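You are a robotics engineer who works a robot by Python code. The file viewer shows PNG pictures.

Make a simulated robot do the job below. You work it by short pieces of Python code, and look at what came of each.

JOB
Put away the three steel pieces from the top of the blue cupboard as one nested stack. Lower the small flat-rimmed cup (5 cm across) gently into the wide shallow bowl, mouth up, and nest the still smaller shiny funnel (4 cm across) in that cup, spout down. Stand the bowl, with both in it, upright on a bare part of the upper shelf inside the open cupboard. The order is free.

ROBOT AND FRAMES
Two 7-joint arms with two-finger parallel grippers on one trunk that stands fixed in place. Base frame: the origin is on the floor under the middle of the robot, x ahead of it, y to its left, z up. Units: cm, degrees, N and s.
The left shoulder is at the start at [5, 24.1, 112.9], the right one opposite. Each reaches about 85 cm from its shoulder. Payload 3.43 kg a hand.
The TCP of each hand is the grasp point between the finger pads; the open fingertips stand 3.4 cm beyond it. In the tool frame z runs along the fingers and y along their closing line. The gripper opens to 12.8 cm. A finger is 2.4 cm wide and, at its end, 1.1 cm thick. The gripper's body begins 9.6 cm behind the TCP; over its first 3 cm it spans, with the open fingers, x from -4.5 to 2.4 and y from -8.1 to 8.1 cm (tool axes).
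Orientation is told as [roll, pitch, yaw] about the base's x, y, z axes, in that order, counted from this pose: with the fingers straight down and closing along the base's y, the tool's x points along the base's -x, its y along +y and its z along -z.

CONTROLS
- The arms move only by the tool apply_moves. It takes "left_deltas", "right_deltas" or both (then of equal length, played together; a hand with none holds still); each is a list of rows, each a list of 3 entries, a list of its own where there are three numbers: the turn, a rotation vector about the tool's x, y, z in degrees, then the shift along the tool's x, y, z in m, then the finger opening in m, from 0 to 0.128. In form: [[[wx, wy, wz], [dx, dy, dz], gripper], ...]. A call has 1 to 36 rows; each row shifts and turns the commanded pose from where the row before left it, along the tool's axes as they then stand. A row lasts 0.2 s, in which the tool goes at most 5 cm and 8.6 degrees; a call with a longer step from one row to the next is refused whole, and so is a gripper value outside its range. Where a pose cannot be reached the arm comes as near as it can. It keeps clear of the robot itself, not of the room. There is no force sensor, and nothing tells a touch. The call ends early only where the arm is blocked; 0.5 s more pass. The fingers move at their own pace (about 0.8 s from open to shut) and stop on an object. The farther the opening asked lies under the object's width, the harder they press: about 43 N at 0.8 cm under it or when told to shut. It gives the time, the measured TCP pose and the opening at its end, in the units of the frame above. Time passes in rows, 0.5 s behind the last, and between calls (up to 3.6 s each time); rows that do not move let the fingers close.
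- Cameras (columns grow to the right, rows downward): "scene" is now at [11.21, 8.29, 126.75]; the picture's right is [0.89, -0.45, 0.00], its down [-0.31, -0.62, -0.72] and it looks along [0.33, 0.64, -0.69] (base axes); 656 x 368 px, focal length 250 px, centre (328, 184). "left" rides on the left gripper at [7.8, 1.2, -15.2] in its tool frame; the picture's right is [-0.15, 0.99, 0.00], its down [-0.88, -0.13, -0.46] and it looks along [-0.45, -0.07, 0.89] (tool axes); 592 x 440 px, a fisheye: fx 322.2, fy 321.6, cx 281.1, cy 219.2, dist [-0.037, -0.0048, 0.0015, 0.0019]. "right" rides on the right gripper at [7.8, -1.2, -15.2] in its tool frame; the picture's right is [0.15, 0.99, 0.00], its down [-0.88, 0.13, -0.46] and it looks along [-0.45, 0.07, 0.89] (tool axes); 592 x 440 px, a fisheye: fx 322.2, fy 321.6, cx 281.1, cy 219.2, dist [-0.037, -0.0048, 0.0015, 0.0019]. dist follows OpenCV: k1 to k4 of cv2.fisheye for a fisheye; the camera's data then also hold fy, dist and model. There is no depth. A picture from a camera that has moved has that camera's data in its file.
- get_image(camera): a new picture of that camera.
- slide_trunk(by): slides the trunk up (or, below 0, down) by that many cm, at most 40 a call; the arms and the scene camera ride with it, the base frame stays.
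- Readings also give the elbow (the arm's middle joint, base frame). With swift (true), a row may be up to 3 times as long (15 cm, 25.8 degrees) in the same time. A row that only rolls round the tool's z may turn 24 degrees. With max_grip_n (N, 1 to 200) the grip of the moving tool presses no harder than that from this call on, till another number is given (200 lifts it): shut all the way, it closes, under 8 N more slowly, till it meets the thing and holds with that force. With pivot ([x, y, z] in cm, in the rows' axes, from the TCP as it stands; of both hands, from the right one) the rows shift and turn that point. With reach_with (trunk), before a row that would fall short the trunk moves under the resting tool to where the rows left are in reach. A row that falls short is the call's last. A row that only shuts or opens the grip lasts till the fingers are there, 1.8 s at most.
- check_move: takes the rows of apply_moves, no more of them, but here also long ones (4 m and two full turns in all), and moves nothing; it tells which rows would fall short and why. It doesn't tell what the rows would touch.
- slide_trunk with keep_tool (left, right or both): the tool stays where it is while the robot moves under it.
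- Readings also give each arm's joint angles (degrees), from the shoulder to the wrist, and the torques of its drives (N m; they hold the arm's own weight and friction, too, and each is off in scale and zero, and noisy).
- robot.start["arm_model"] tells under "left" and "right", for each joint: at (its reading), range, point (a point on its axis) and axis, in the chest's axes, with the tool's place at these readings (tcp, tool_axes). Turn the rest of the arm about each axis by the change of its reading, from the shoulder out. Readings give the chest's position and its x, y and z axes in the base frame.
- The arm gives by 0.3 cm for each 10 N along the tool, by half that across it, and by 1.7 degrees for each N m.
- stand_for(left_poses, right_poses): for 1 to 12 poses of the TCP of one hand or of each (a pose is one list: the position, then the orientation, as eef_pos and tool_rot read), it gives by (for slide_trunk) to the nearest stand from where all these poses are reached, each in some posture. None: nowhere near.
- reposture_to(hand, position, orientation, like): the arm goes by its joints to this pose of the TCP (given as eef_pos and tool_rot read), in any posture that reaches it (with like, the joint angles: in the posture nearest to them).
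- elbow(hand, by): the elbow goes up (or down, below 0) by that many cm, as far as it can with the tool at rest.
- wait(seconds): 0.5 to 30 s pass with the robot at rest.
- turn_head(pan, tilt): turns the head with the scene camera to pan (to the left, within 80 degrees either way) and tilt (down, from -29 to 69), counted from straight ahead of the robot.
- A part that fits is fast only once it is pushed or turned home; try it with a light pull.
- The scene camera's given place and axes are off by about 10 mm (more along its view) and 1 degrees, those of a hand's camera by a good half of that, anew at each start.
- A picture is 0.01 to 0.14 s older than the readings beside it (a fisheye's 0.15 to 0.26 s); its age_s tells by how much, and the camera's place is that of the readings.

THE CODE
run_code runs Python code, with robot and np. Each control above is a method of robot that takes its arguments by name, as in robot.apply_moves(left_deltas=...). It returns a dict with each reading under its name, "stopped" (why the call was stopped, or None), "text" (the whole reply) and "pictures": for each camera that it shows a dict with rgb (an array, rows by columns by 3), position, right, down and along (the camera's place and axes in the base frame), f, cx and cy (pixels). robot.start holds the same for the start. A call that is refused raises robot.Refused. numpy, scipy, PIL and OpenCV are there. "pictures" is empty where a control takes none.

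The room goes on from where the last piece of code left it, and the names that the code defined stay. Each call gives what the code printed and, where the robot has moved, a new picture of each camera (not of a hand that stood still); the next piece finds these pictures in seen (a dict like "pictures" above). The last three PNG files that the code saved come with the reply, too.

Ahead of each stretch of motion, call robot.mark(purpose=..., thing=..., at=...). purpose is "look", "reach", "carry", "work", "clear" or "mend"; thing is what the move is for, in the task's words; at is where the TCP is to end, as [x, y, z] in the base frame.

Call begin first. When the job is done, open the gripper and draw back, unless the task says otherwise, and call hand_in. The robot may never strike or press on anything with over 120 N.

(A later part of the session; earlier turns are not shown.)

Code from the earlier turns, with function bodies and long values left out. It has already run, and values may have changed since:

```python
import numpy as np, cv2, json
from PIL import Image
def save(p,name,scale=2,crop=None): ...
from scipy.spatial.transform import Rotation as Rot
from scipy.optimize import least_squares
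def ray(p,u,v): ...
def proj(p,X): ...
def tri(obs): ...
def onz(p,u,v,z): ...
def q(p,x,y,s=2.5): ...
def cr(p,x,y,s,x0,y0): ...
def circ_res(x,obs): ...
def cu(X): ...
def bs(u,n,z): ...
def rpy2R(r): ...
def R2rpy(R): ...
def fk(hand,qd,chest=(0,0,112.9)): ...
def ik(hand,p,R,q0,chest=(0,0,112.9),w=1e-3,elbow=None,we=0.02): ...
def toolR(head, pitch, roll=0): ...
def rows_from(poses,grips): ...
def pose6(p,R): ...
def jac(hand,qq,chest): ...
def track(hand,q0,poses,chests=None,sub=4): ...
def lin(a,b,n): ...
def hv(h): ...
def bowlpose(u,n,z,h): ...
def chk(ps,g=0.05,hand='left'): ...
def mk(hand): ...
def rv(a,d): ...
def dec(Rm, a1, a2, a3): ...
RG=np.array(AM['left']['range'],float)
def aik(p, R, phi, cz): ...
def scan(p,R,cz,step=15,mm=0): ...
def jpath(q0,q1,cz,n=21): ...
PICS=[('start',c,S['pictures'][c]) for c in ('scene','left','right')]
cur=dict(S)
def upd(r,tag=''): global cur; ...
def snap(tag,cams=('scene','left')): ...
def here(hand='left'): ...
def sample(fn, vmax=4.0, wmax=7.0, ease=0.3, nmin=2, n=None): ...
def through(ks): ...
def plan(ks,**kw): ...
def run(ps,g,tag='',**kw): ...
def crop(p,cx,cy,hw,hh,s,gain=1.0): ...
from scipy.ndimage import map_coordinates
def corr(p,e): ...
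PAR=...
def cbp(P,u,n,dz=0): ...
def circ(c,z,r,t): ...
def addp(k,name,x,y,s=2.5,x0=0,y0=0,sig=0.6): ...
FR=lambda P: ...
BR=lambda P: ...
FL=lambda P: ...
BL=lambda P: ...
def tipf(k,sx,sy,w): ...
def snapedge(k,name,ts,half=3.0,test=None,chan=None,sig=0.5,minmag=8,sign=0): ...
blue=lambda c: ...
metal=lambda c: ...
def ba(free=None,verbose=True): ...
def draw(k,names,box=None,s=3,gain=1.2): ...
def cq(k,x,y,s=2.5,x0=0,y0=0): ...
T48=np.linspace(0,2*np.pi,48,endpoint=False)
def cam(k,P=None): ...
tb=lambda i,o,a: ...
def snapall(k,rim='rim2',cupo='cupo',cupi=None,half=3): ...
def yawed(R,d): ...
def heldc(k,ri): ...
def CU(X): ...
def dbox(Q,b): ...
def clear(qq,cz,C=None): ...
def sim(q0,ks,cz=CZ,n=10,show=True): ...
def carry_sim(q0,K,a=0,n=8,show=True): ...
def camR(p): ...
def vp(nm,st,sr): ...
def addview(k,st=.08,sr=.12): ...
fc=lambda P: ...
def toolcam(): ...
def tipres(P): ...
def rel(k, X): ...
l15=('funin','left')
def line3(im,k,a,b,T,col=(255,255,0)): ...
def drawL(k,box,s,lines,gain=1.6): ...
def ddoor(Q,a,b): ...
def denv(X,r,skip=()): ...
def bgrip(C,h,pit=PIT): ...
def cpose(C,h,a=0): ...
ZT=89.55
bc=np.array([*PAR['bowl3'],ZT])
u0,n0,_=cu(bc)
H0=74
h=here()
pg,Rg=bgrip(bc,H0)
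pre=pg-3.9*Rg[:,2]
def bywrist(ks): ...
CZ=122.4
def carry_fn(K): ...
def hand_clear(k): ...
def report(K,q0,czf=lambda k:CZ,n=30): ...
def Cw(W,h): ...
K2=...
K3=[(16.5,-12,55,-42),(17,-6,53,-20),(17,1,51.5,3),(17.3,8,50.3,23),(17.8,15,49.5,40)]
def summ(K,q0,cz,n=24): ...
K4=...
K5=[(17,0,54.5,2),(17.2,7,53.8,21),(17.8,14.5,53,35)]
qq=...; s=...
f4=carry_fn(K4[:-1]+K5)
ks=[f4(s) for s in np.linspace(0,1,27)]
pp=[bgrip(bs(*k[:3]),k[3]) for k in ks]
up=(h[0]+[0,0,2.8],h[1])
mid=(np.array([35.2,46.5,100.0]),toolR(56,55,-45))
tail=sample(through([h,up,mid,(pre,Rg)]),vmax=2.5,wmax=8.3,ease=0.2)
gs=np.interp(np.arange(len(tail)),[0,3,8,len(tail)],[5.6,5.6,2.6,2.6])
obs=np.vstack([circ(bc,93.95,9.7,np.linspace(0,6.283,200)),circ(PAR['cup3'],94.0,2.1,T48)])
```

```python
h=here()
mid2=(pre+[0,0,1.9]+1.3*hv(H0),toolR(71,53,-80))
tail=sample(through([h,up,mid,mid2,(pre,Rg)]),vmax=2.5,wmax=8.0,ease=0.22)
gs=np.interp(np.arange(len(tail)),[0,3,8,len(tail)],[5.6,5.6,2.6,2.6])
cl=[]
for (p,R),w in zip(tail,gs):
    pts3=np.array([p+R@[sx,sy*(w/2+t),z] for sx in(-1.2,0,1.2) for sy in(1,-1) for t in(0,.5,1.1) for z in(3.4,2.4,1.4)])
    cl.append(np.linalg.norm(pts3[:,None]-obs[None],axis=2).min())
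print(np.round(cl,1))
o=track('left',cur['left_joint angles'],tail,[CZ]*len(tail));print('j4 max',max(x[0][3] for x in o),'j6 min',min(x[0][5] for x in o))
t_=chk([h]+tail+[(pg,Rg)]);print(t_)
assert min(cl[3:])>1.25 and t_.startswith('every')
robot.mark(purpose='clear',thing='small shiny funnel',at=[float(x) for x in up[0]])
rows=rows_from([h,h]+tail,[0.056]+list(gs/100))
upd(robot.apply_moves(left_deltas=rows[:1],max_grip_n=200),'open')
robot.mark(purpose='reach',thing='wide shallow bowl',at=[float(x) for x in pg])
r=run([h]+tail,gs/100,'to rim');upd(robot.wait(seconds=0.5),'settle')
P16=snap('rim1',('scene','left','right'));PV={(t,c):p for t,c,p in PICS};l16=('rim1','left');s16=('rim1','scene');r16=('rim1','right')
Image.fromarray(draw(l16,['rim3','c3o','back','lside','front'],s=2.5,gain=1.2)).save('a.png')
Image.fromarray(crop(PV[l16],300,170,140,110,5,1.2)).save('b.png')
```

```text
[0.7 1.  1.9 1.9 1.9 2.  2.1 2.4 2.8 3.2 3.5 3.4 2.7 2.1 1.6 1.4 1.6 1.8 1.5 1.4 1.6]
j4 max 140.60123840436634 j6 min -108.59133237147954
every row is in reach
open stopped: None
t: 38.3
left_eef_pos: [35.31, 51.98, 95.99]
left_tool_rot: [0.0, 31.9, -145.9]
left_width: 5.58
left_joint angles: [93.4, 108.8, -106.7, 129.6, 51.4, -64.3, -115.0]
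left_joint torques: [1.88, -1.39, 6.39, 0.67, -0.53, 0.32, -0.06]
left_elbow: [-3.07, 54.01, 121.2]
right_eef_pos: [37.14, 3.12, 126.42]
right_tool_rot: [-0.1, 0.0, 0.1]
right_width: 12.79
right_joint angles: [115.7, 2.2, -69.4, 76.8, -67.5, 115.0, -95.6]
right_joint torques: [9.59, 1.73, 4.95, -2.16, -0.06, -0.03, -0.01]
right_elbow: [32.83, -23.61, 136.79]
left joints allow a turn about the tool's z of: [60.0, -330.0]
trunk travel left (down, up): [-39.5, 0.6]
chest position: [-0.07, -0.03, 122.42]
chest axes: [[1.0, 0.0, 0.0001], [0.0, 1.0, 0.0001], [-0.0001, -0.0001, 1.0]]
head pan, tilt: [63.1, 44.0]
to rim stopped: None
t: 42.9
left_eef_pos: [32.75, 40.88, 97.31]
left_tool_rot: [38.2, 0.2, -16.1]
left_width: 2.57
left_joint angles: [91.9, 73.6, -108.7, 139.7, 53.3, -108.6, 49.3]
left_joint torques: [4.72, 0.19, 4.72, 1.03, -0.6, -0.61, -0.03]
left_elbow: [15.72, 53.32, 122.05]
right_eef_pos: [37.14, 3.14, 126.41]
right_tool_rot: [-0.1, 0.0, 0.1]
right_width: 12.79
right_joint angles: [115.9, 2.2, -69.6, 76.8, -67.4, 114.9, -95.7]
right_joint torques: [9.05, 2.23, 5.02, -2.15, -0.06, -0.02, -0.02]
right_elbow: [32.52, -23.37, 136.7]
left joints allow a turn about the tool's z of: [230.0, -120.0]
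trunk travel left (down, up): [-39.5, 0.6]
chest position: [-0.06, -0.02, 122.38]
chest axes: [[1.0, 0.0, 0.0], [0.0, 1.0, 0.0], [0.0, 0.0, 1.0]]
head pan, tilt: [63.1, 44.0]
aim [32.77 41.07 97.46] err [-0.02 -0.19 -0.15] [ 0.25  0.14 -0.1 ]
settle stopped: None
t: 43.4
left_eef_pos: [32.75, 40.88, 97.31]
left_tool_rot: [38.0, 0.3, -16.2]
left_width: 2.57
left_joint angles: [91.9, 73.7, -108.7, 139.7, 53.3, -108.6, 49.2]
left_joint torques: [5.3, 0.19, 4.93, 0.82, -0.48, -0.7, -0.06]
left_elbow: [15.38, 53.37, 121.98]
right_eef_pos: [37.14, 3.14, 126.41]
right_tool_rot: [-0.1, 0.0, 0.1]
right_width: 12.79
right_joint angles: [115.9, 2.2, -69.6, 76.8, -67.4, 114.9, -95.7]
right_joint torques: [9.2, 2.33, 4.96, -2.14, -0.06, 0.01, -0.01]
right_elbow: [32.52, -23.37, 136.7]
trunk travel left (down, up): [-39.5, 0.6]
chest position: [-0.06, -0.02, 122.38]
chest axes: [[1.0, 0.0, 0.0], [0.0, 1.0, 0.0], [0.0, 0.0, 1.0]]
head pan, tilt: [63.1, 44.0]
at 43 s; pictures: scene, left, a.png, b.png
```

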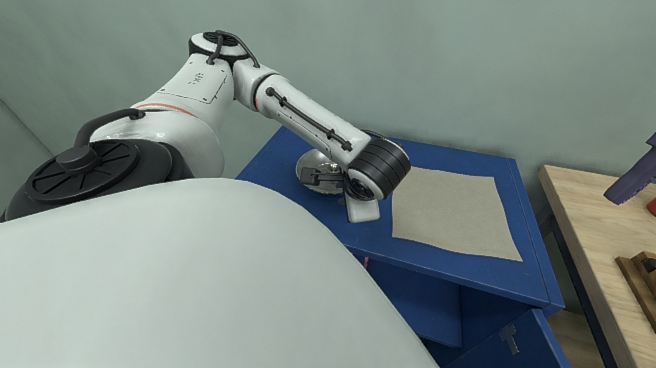

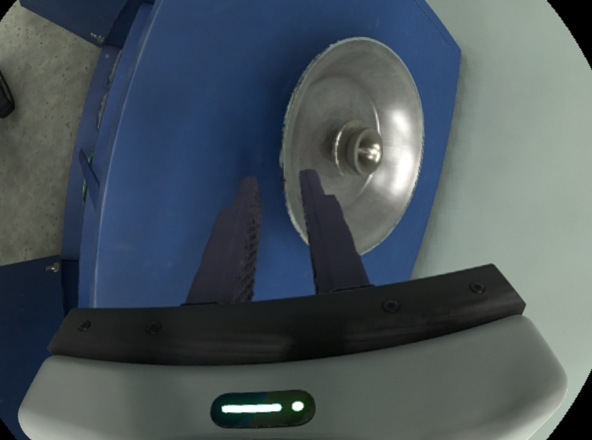

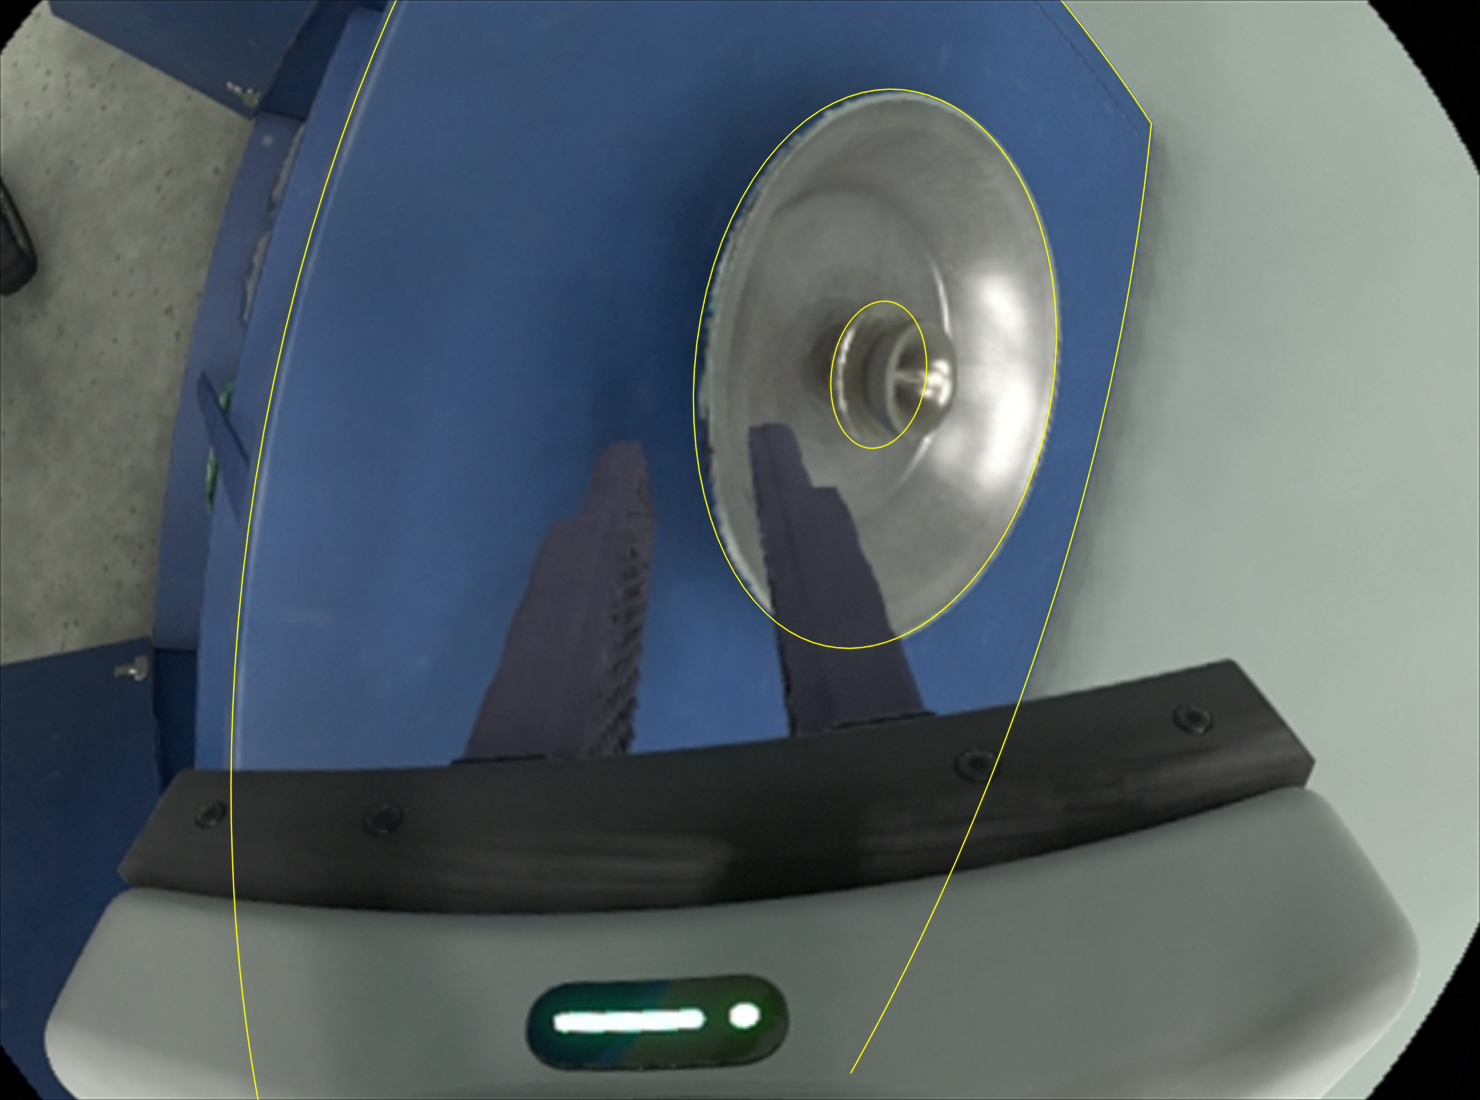

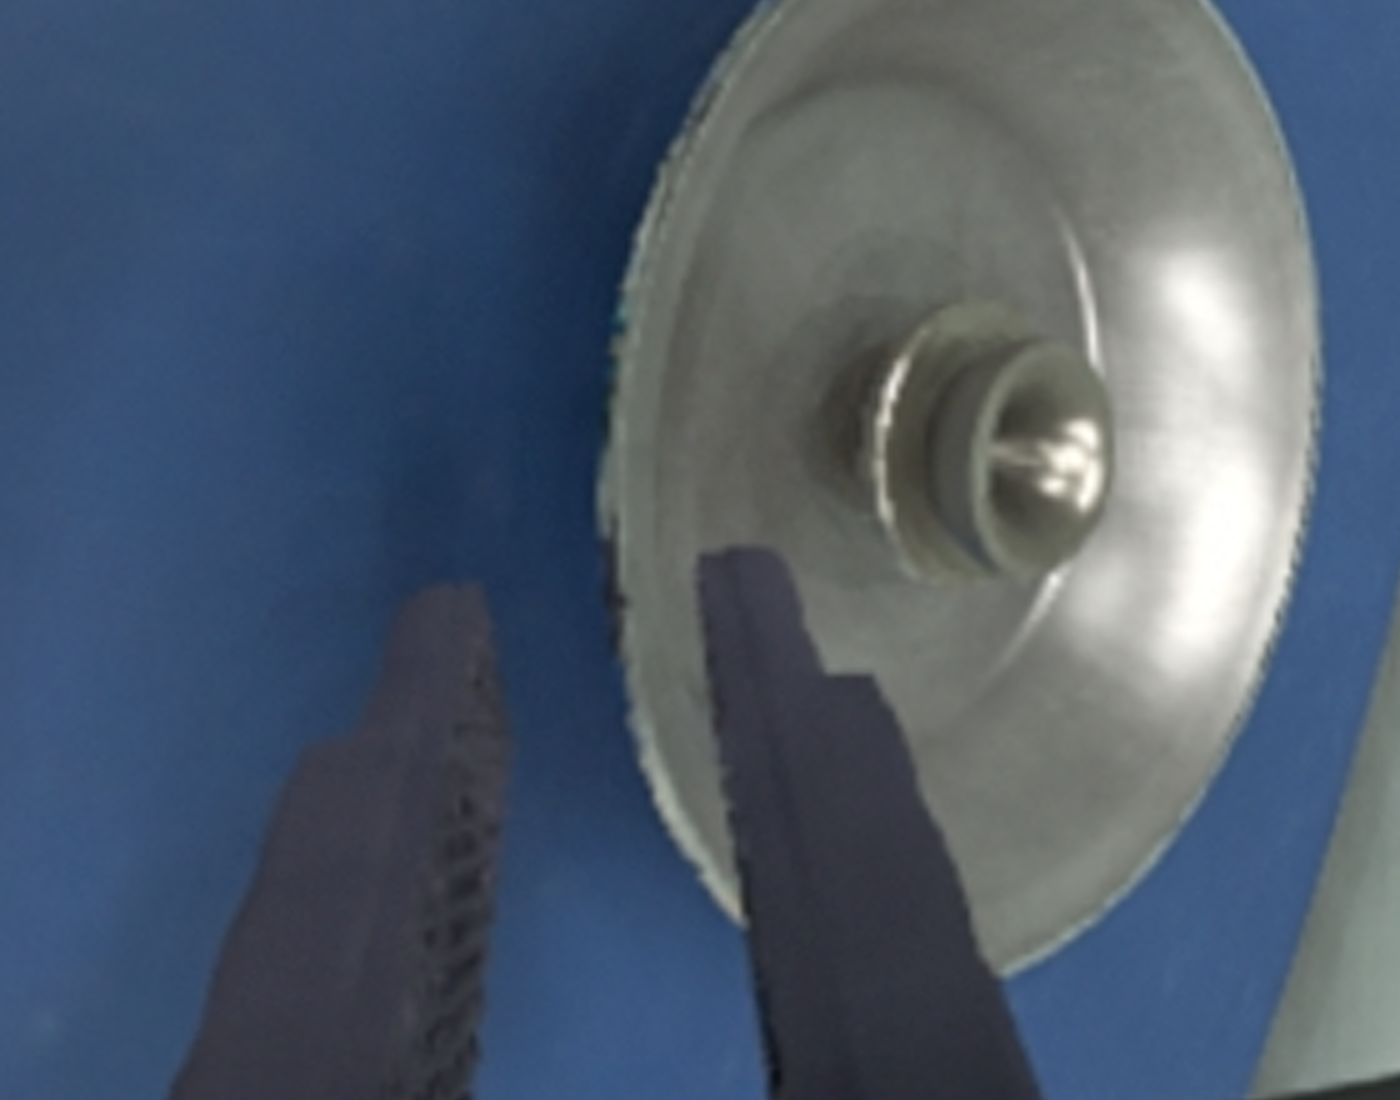

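```python
addview(l16,.12,.15);addview(l15,.12,.15)
addp(l16,BL,1154,127,sig=1)
for it in range(2):
    snapall(l16,'rim3',None,None,half=6 if it==0 else 2.5);snapall(l15,'rim3',None,None,half=5 if it==0 else 2.5);ba(verbose=0)
for k in ('left','cb','bowl','bowl3','cup3','v_rim1_left','v_funin_left','v_funal_left'):print(k,PAR[k])
h=here();bc=np.array([*PAR['bowl3'],PAR['cb'][3]])
def prof(r_,z_): return rel(l16,np.array([*(bc[:2]-r_*hv(H0)[:2]),z_]))
print('rim',prof(9.58,PAR['bowl'][2]),'fillet',prof(6.55,90.15))
# radial brightness profile from the top view
c=cam(l15);rs=np.arange(5.5,10.2,.05);zs=np.interp(rs,[6.3,6.6,8.8,9.5,9.7],[89.9,90.15,93.2,93.95,93.95])
ang=np.radians(np.arange(-50,130,2));gray=PV[l15]['rgb'].astype(float).mean(2)
im=np.array([map_coordinates(gray,proj(c,circ(bc,z_,r_,ang))[:,::-1].T,order=1) for r_,z_ in zip(rs,zs)])
g=np.abs(np.gradient(im,axis=0)).mean(1);print([(round(float(a),2),round(float(b),1)) for a,b in zip(rs[::2],g[::2])])
for x,y in [(655,400),(662,320),(690,500),(620,430),(598,480)]:
    p_,u_,v_=cq(l16,x,y,5,160,60);print((x,y),[(z_,round(float(np.linalg.norm(onz(p_,u_,v_,z_)[:2]-bc[:2])),2)) for z_ in (90.2,92,93,93.3,93.6,94)])
Image.fromarray(crop(PV[l15],282,170,155,120,4.5,1.0)).save('a.png')
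```

```text
('rim1', 'left') 41 [26, 14, 0] 0 0
('funin', 'left') 29 [12, 33, 0] 0 0
('rim1', 'left') 41 [26, 14, 0] 0 0
('funin', 'left') 34 [12, 33, 0] 0 0
left [-0.04  0.38 -0.3   0.14  0.34 -0.35]
cb [57.66  4.62 44.99 89.61 75.03 44.91]
bowl [34.63 57.56 93.98  9.73 90.    6.55]
bowl3 [36.17 52.93]
cup3 [36.35 52.72 92.19]
v_rim1_left [-0.14  0.01  0.    0.09 -0.03 -0.05]
v_funin_left [-0.01  0.02 -0.13  0.11  0.03 -0.01]
v_funal_left [-0.03 -0.   -0.01  0.1   0.05 -0.03]
rim [-0.02  0.26  4.24] fillet [-0.04  0.28  9.13]
[(5.5, 0.7), (5.6, 0.8), (5.7, 0.7), (5.8, 0.8), (5.9, 1.4), (6.0, 1.7), (6.1, 1.9), (6.2, 6.3), (6.3, 14.5), (6.4, 8.6), (6.5, 21.2), (6.6, 11.0), (6.7, 0.6), (6.8, 1.3), (6.9, 1.2), (7.0, 1.1), (7.1, 1.0), (7.2, 0.8), (7.3, 0.7), (7.4, 0.5), (7.5, 0.7), (7.6, 0.6), (7.7, 0.8), (7.8, 1.0), (7.9, 1.1), (8.0, 1.6), (8.1, 2.1), (8.2, 2.6), (8.3, 3.1), (8.4, 3.1), (8.5, 3.7), (8.6, 4.5), (8.7, 5.7), (8.8, 4.2), (8.9, 2.3), (9.0, 0.9), (9.1, 1.3), (9.2, 1.9), (9.3, 2.7), (9.4, 12.6), (9.5, 17.1), (9.6, 5.2), (9.7, 10.0), (9.8, 11.7), (9.9, 0.9), (10.0, 0.8), (10.1, 0.4)]
(655, 400) [(90.2, 5.8), (92, 7.3), (93, 8.13), (93.3, 8.38), (93.6, 8.63), (94, 8.97)]
(662, 320) [(90.2, 5.98), (92, 7.44), (93, 8.25), (93.3, 8.5), (93.6, 8.74), (94, 9.07)]
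(690, 500) [(90.2, 5.08), (92, 6.56), (93, 7.4), (93.3, 7.66), (93.6, 7.91), (94, 8.26)]
(620, 430) [(90.2, 6.47), (92, 7.9), (93, 8.7), (93.3, 8.94), (93.6, 9.18), (94, 9.49)]
(598, 480) [(90.2, 6.91), (92, 8.27), (93, 9.04), (93.3, 9.27), (93.6, 9.5), (94, 9.81)]
at 43 s; pictures: a.png
```

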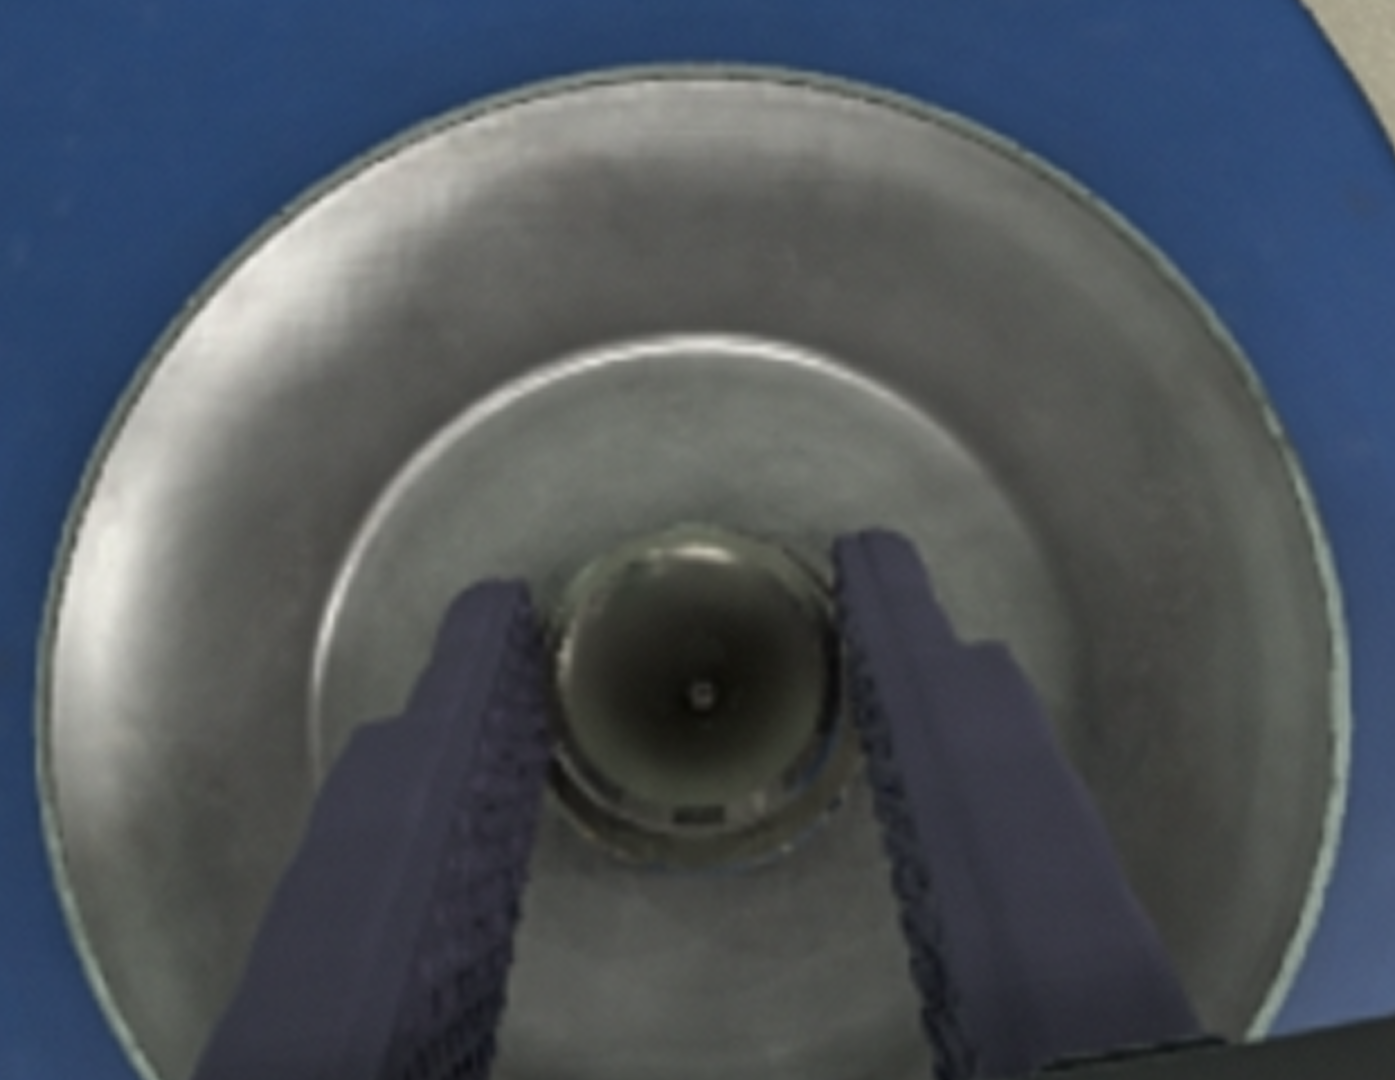

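```python
h=here()
tgt_w=np.array([*(bc[:2]-9.5*hv(H0)[:2]),PAR['bowl'][2]+0.08])
pg=h[0]+h[1]@rel(l16,tgt_w);Rg=toolR(H0,50,-90);print(pg,tgt_w)
f=through([h,(pg,Rg)])
lat=(pg-h[0])-h[1][:,2]*((pg-h[0])@h[1][:,2])
ps=[h]+[(f(s)[0]+lat*(min(1,s*3)-s),f(s)[1]) for s in (.13,.38,.65,.86,.96,1,1,1)]
print(chk(ps))
robot.mark(purpose='reach',thing='wide shallow bowl',at=[float(x) for x in pg])
r=run(ps,[0.022,0.021,0.02,0.02,0.02,0.02,0.02,0.0],'grip bowl')
P17=snap('bowlgrip',('scene','left'));PV={(t,c):p for t,c,p in PICS};l17=('bowlgrip','left');s17=('bowlgrip','scene')
Image.fromarray(draw(l17,['rim3','c3o','back','front'],(320,170,170,150),4.5,1.2)).save('a.png')
```

```text
[33.56 43.66 94.2 ] [33.55 43.79 94.06]
every row is in reach
grip bowl stopped: None
t: 45.4
left_eef_pos: [33.65, 43.96, 94.42]
left_tool_rot: [40.0, -0.5, -15.9]
left_width: 0.87
left_joint angles: [87.7, 76.1, -111.8, 135.5, 44.6, -103.2, 47.1]
left_joint torques: [3.68, 0.69, 3.72, 1.62, 0.2, -0.36, -0.09]
left_elbow: [13.89, 53.99, 121.23]
right_eef_pos: [37.15, 3.14, 126.4]
right_tool_rot: [-0.1, 0.0, 0.1]
right_width: 12.79
right_joint angles: [115.9, 2.2, -69.6, 76.8, -67.4, 114.8, -95.7]
right_joint torques: [9.18, 2.12, 4.97, -2.14, -0.05, 0.02, -0.02]
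right_elbow: [32.6, -23.5, 136.7]
left joints allow a turn about the tool's z of: [220.0, -130.0]
trunk travel left (down, up): [-39.5, 0.6]
chest position: [-0.05, -0.01, 122.38]
chest axes: [[1.0, 0.0, -0.0001], [0.0, 1.0, -0.0001], [0.0001, 0.0001, 1.0]]
head pan, tilt: [63.1, 44.0]
aim [33.56 43.66 94.2 ] err [0.09 0.3  0.22] [-0.14 -0.48  0.1 ]
at 45 s; pictures: scene, left, a.png
```

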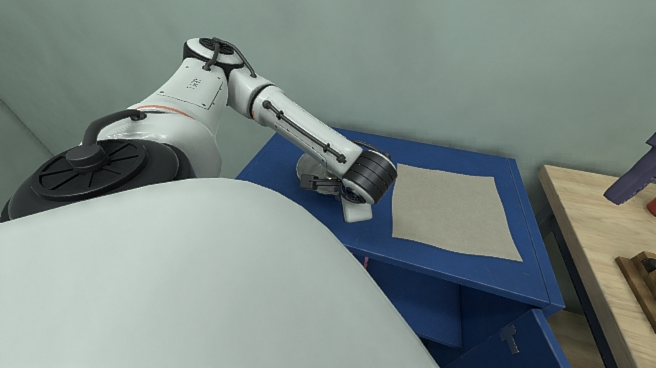

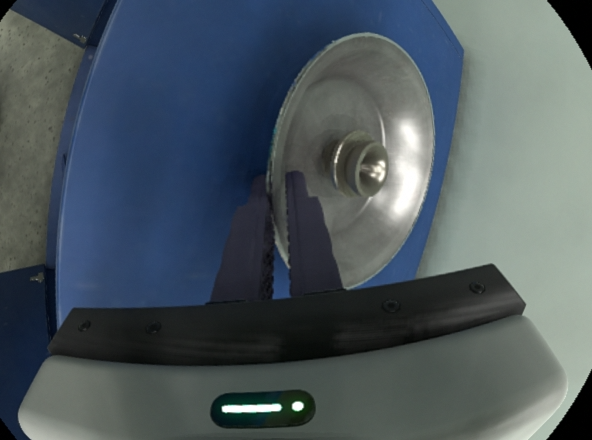

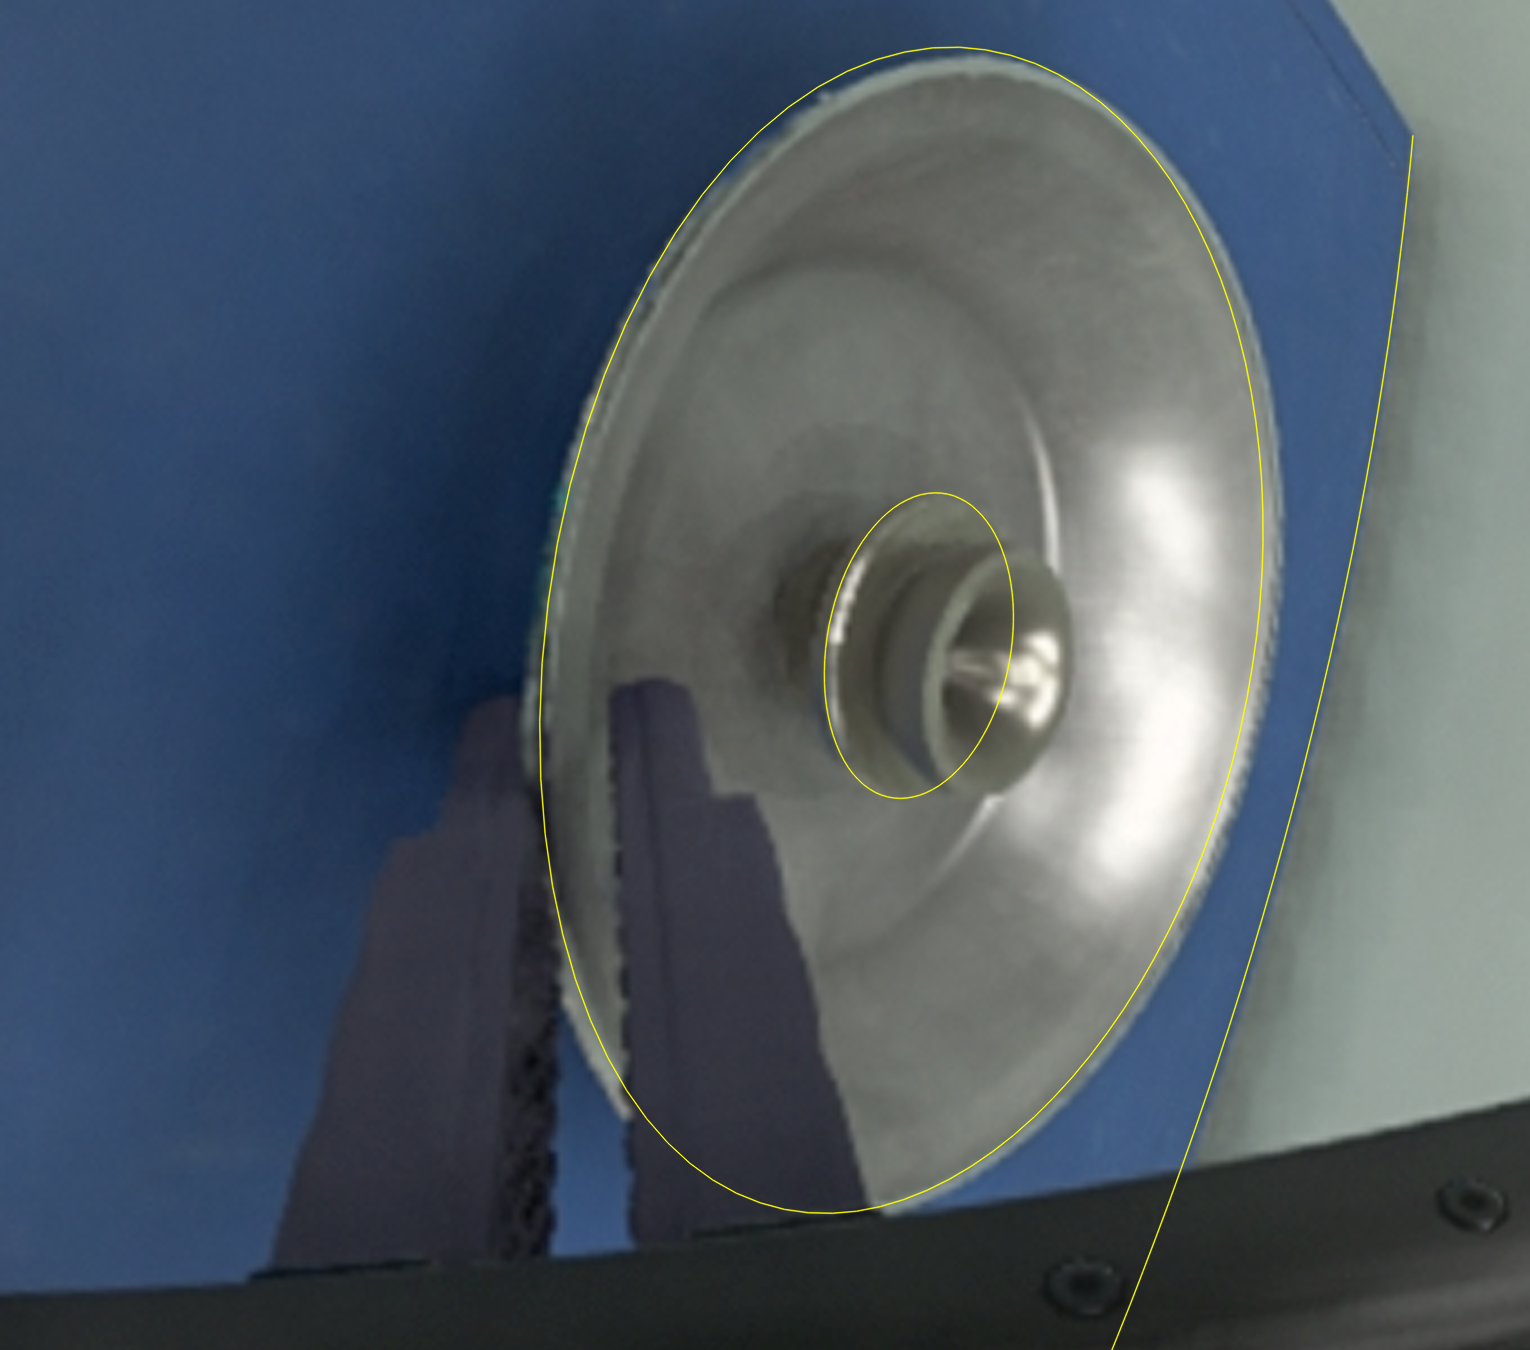

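```python
def fitbowl(k,x0,test=None,halves=(7,3,2)):
    # rim centre (tool frame) and tilt of its normal, from the rim's outline in hand view k
    tc=toolcam();n0_=toolR(0,50,-90).T@[0,0,1.];e1=toolR(0,50,-90).T@[1.,0,0];e2=np.cross(n0_,e1)
    def ring(x,t,r=None):
        Rr=Rot.from_rotvec(np.radians(x[3])*e1+np.radians(x[4])*e2).as_matrix()
        return x[:3]+(r or PAR['bowl'][3])*(np.cos(t)[:,None]*(Rr@e1)+np.sin(t)[:,None]*(Rr@e2)),Rr@n0_
    im=PV[k]['rgb'].astype(float);x=np.array(x0,float);ts=np.linspace(0,2*np.pi,90,endpoint=False)
    test=test or (lambda i,o:blue(o) and metal(i))
    for half in halves:
        uv=proj(tc,ring(x,ts)[0]);tg=proj(tc,ring(x,ts+1e-3)[0])-uv;tg/=np.linalg.norm(tg,axis=1)[:,None];nr=np.stack([tg[:,1],-tg[:,0]],1)
        nr*=np.sign(((uv-uv.mean(0))*nr).sum(1))[:,None];ds=np.arange(-half-2.5,half+2.51,.125);ob=[]
        for t,a,n_ in zip(ts,uv,nr):
            xy=a+ds[:,None]*n_;pr=np.stack([map_coordinates(im[...,i],[xy[:,1],xy[:,0]],order=1,mode='nearest') for i in range(3)],1)
            f=pr@[1,.3,-.8];g=f[:-8]-f[8:];dd=ds[4:-4];i=np.argmax(np.where(np.abs(dd)<=half,g,-1e9))
            if g[i]<6 or abs(dd[i])>half-.2:continue
            w=np.where(np.abs(dd-dd[i])<1.2,np.maximum(g-g[i]*.5,0),0);d0=(w*dd).sum()/w.sum();j=int(round((d0-ds[0])/.125))
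            if test(pr[max(j-18,0)],pr[min(j+18,len(ds)-1)]):ob.append((t,*(a+d0*n_),*n_))
        ob=np.array(ob)
        o=least_squares(lambda x:((proj(tc,ring(x,ob[:,0])[0])-ob[:,1:3])*ob[:,3:]).sum(1),x,loss='soft_l1');x=o.x
    return x,ring(x,ts)[1],len(ob),np.sqrt((o.fun**2).mean())
h=here();x0=np.r_[h[1].T@(np.array([*bc[:2],PAR['bowl'][2]])-h[0]),0,0]
for nm,k in (('before grip',l16),('gripped',l17)):
    hk=PV[k]['tcp'];xx=np.r_[hk[1].T@(np.array([*bc[:2],PAR['bowl'][2]])-hk[0]),0,0]
    x,nt,n_,e=fitbowl(k,xx);nw=hk[1]@nt;print(nm,x,n_,round(e,2),'centre',hk[0]+hk[1]@x[:3],'far side up deg',-np.degrees(nw@hv(H0)).round(1),'left side up',-np.degrees(nw@hv(H0+90)).round(1))
xg=x
robot.mark(purpose='carry',thing='wide shallow bowl',at=[float(v) for v in bgrip(bs(17.8,14.5,47.6),35)[0]])
ps=[h]+[(h[0]+np.array([0.4,0,2.0])*s,h[1]) for s in (.08,.25,.5,.75,.92,1.0)]
print(chk(ps,g=0))
r=run(ps,0.0,'lift bowl');upd(robot.wait(seconds=0.5),'settle')
P18=snap('lift',('scene','left'));PV={(t,c):p for t,c,p in PICS};l18=('lift','left')
hk=here();x,nt,n_,e=fitbowl(l18,xg,halves=(9,4,2));nw=hk[1]@nt;print(x,n_,round(e,2),'centre',hk[0]+hk[1]@x[:3],'far side up deg',-np.degrees(nw@hv(H0)).round(1),'left side up',-np.degrees(nw@hv(H0+90)).round(1))
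Image.fromarray(np.hstack([crop(PV[l17],340,165,110,140,3.5,1.2),crop(PV[l18],340,165,110,140,3.5,1.2)])).save('a.png')
```

```text
before grip [-0.01  7.79 10.13 -0.16 -1.92] 77 0.65 centre [36.2  52.77 94.13] far side up deg -0.1 left side up 0.1
gripped [-0.1   7.07  5.9   1.09 -1.86] 70 0.57 centre [36.27 52.79 94.44] far side up deg 1.9 left side up 0.6
every row is in reach
lift bowl stopped: None
t: 46.9
left_eef_pos: [33.92, 43.86, 96.13]
left_tool_rot: [39.8, -0.3, -16.1]
left_width: 0.87
left_joint angles: [89.8, 76.7, -109.4, 136.2, 47.5, -105.2, 44.8]
left_joint torques: [6.05, 0.55, 6.23, 1.02, -1.38, -1.56, -0.06]
left_elbow: [14.01, 54.11, 121.66]
right_eef_pos: [37.17, 3.17, 126.41]
right_tool_rot: [-0.1, 0.0, 0.1]
right_width: 12.79
right_joint angles: [115.9, 2.2, -69.6, 76.7, -67.4, 114.9, -95.7]
right_joint torques: [9.15, 2.24, 5.02, -2.06, -0.06, 0.01, -0.02]
right_elbow: [32.62, -23.14, 136.55]
left joints allow a turn about the tool's z of: [220.0, -130.0]
trunk travel left (down, up): [-39.5, 0.6]
chest position: [-0.04, 0.01, 122.38]
chest axes: [[1.0, 0.0, -0.0002], [0.0, 1.0, -0.0003], [0.0002, 0.0003, 1.0]]
head pan, tilt: [63.1, 44.0]
aim [34.05 43.96 96.42] err [-0.13 -0.1  -0.29] [-0.14  0.25 -0.2 ]
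settle stopped: None
t: 47.4
left_eef_pos: [33.92, 43.87, 96.13]
left_tool_rot: [39.9, -0.3, -16.0]
left_width: 0.87
left_joint angles: [89.8, 76.7, -109.4, 136.2, 47.5, -105.2, 44.8]
left_joint torques: [5.6, -0.08, 6.04, 0.82, -1.39, -1.56, -0.03]
left_elbow: [14.01, 54.11, 121.66]
right_eef_pos: [37.16, 3.17, 126.4]
right_tool_rot: [-0.1, 0.0, 0.1]
right_width: 12.79
right_joint angles: [115.9, 2.2, -69.6, 76.8, -67.4, 114.9, -95.7]
right_joint torques: [9.06, 2.38, 4.89, -2.02, -0.09, -0.02, 0.0]
right_elbow: [32.62, -23.14, 136.55]
trunk travel left (down, up): [-39.5, 0.6]
chest position: [-0.04, 0.01, 122.38]
chest axes: [[1.0, 0.0, -0.0002], [0.0, 1.0, -0.0003], [0.0002, 0.0003, 1.0]]
head pan, tilt: [63.1, 44.0]
[-0.13  7.04  5.97  1.01 -2.03] 62 0.33 centre [36.59 52.7  96.06] far side up deg 1.9 left side up 0.7
at 47 s; pictures: scene, left, a.png
```

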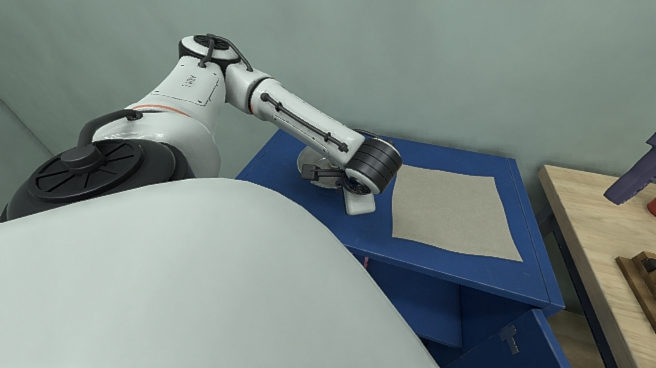

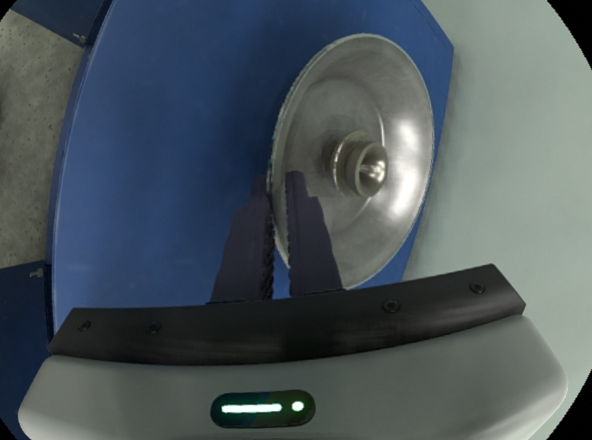

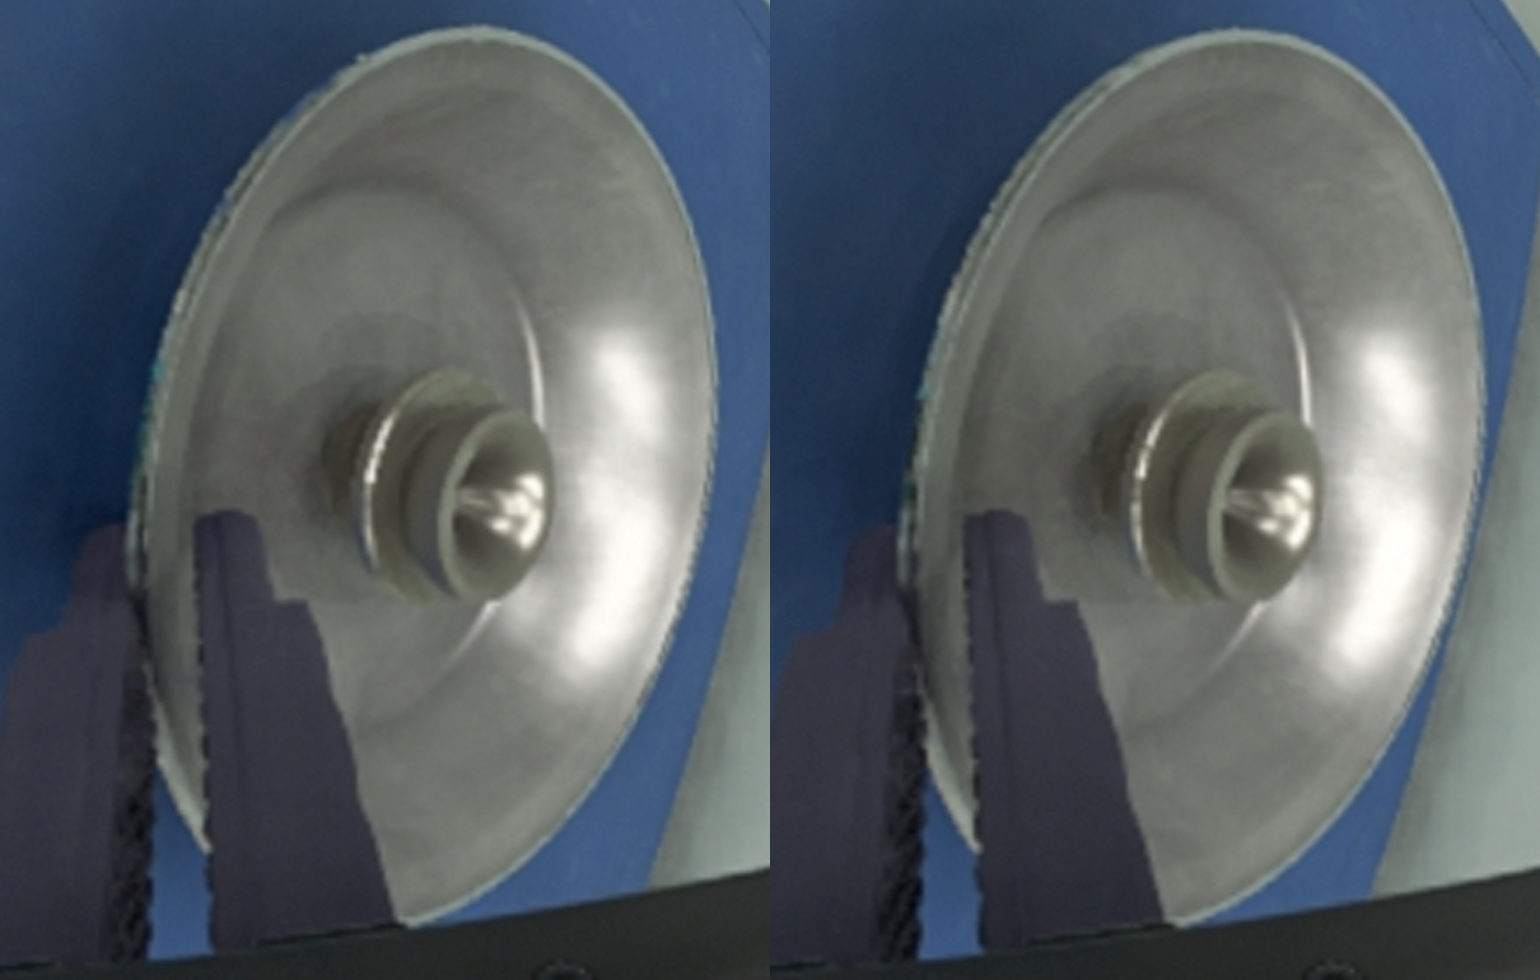

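```python
ct=x[:3].copy();n0_=toolR(0,50,-90).T@[0,0,1.]
ax=np.cross(nt,n0_);Rfix=Rot.from_rotvec(ax/np.linalg.norm(ax)*np.arcsin(np.linalg.norm(ax))).as_matrix()
def bgrip(C,h_):
    R=toolR(h_,50,-90)@Rfix;return (np.array(C,float)+[0,0,4.52]-R@ct,R)
print(bgrip(bc,74)[1]@nt,R2rpy(bgrip(bc,74)[1]))
h=here();C0=h[0]+h[1]@ct-[0,0,4.52];k0=(*cu(C0),H0);print(k0)
KA=[k0,(*Cw((29.6,28.5),50),92.1,50),(*Cw((29.9,27),15),92.1,15),(*Cw((29.9,25),-20),92.1,-20),(9.6,-8.0,91.7,-47),(10.3,-11.3,90.6,-54)]
fA=carry_fn(KA)
def fnA(s):
    k=fA(s);p,R=bgrip(bs(*k[:3]),k[3])
    w=max(0,1-s/0.2)   # blend out of the present tilt
    p0,R0_=bgrip(bs(*k0[:3]),H0);dR=Rot.from_matrix(R0_.T@h[1]).as_rotvec()
    R2=R@Rot.from_rotvec(dR*w).as_matrix();return p+R@ct-R2@ct,R2
ps=[h]+sample(fnA,vmax=2.5,wmax=6.3,ease=0.25)
t_=chk(ps,g=0);print(len(ps),t_)
o=track('left',cur['left_joint angles'],ps,[CZ]*len(ps));Q=np.array([a[0] for a in o]);print(Q.min(0),Q.max(0),o[-1][2])
mn={}
for s in np.linspace(0,1,30):
    for kk,v in hand_clear(fA(s))[0].items():mn[kk]=min(mn.get(kk,99),v)
print({a:round(float(b),1) for a,b in mn.items() if b<6})
assert t_.startswith('every')
r=run(ps,0.0,'carry 1');upd(robot.wait(seconds=0.5),'settle')
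P19=snap('edge',('scene','left','right'));PV={(t,c):p for t,c,p in PICS};l19=('edge','left');s19=('edge','scene');r19=('edge','right')
save(PV[r19],'a.png',2.5);save(PV[l19],'b.png',2.5)
```

```text
[-0.  0.  1.] [ 37.97  -1.01 -15.98]
(np.float64(48.92320951625273), np.float64(19.104900964589625), np.float64(91.54330513906378), 74)
27 every row is in reach
[  89.77   63.04 -116.75  135.23   39.33 -105.15  -54.09] [  96.02   77.15 -109.13  138.76   53.54  -39.9    44.8 ] [ 20.68  50.93 122.96]
{'bowl-top': 1.9, 'bowl-rside': 3.4, 'bowl-doorR': 3.8}
carry 1 stopped: None
t: 53.0
left_eef_pos: [37.26, 11.42, 95.4]
left_tool_rot: [37.7, -1.0, -143.6]
left_width: 0.87
left_joint angles: [97.4, 61.9, -119.3, 138.5, 52.4, -39.3, -51.9]
left_joint torques: [6.89, -1.45, 7.4, 1.63, -0.73, 1.64, -0.01]
left_elbow: [20.84, 50.31, 123.36]
right_eef_pos: [37.18, 3.13, 126.4]
right_tool_rot: [-0.1, 0.0, 0.1]
right_width: 12.79
right_joint angles: [116.0, 2.3, -69.9, 76.9, -67.2, 114.6, -95.7]
right_joint torques: [9.36, 2.26, 4.99, -2.05, -0.07, 0.01, -0.02]
right_elbow: [32.65, -23.53, 136.72]
left joints allow a turn about the tool's z of: [140.0, -240.0]
trunk travel left (down, up): [-39.5, 0.6]
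chest position: [-0.03, -0.02, 122.43]
chest axes: [[1.0, 0.0, -0.0003], [0.0, 1.0, 0.0], [0.0003, 0.0, 1.0]]
head pan, tilt: [63.1, 44.0]
aim [37.12 11.43 95.5 ] err [ 0.14 -0.01 -0.1 ] [0.22 0.15 0.38]
settle stopped: None
t: 53.5
left_eef_pos: [37.25, 11.42, 95.42]
left_tool_rot: [37.7, -1.0, -143.6]
left_width: 0.87
left_joint angles: [97.4, 61.9, -119.3, 138.5, 52.5, -39.3, -51.9]
left_joint torques: [7.34, -1.16, 7.15, 1.45, -0.74, 1.74, -0.03]
left_elbow: [20.84, 50.31, 123.36]
right_eef_pos: [37.17, 3.13, 126.4]
right_tool_rot: [-0.1, 0.0, 0.1]
right_width: 12.79
right_joint angles: [116.0, 2.3, -69.9, 76.9, -67.2, 114.6, -95.7]
right_joint torques: [9.13, 2.25, 4.97, -2.07, -0.07, -0.02, 0.0]
right_elbow: [32.65, -23.53, 136.72]
trunk travel left (down, up): [-39.5, 0.6]
chest position: [-0.03, -0.02, 122.43]
chest axes: [[1.0, 0.0, -0.0003], [0.0, 1.0, 0.0], [0.0003, 0.0, 1.0]]
head pan, tilt: [63.1, 44.0]
at 54 s; pictures: scene, left, a.png, b.png
```

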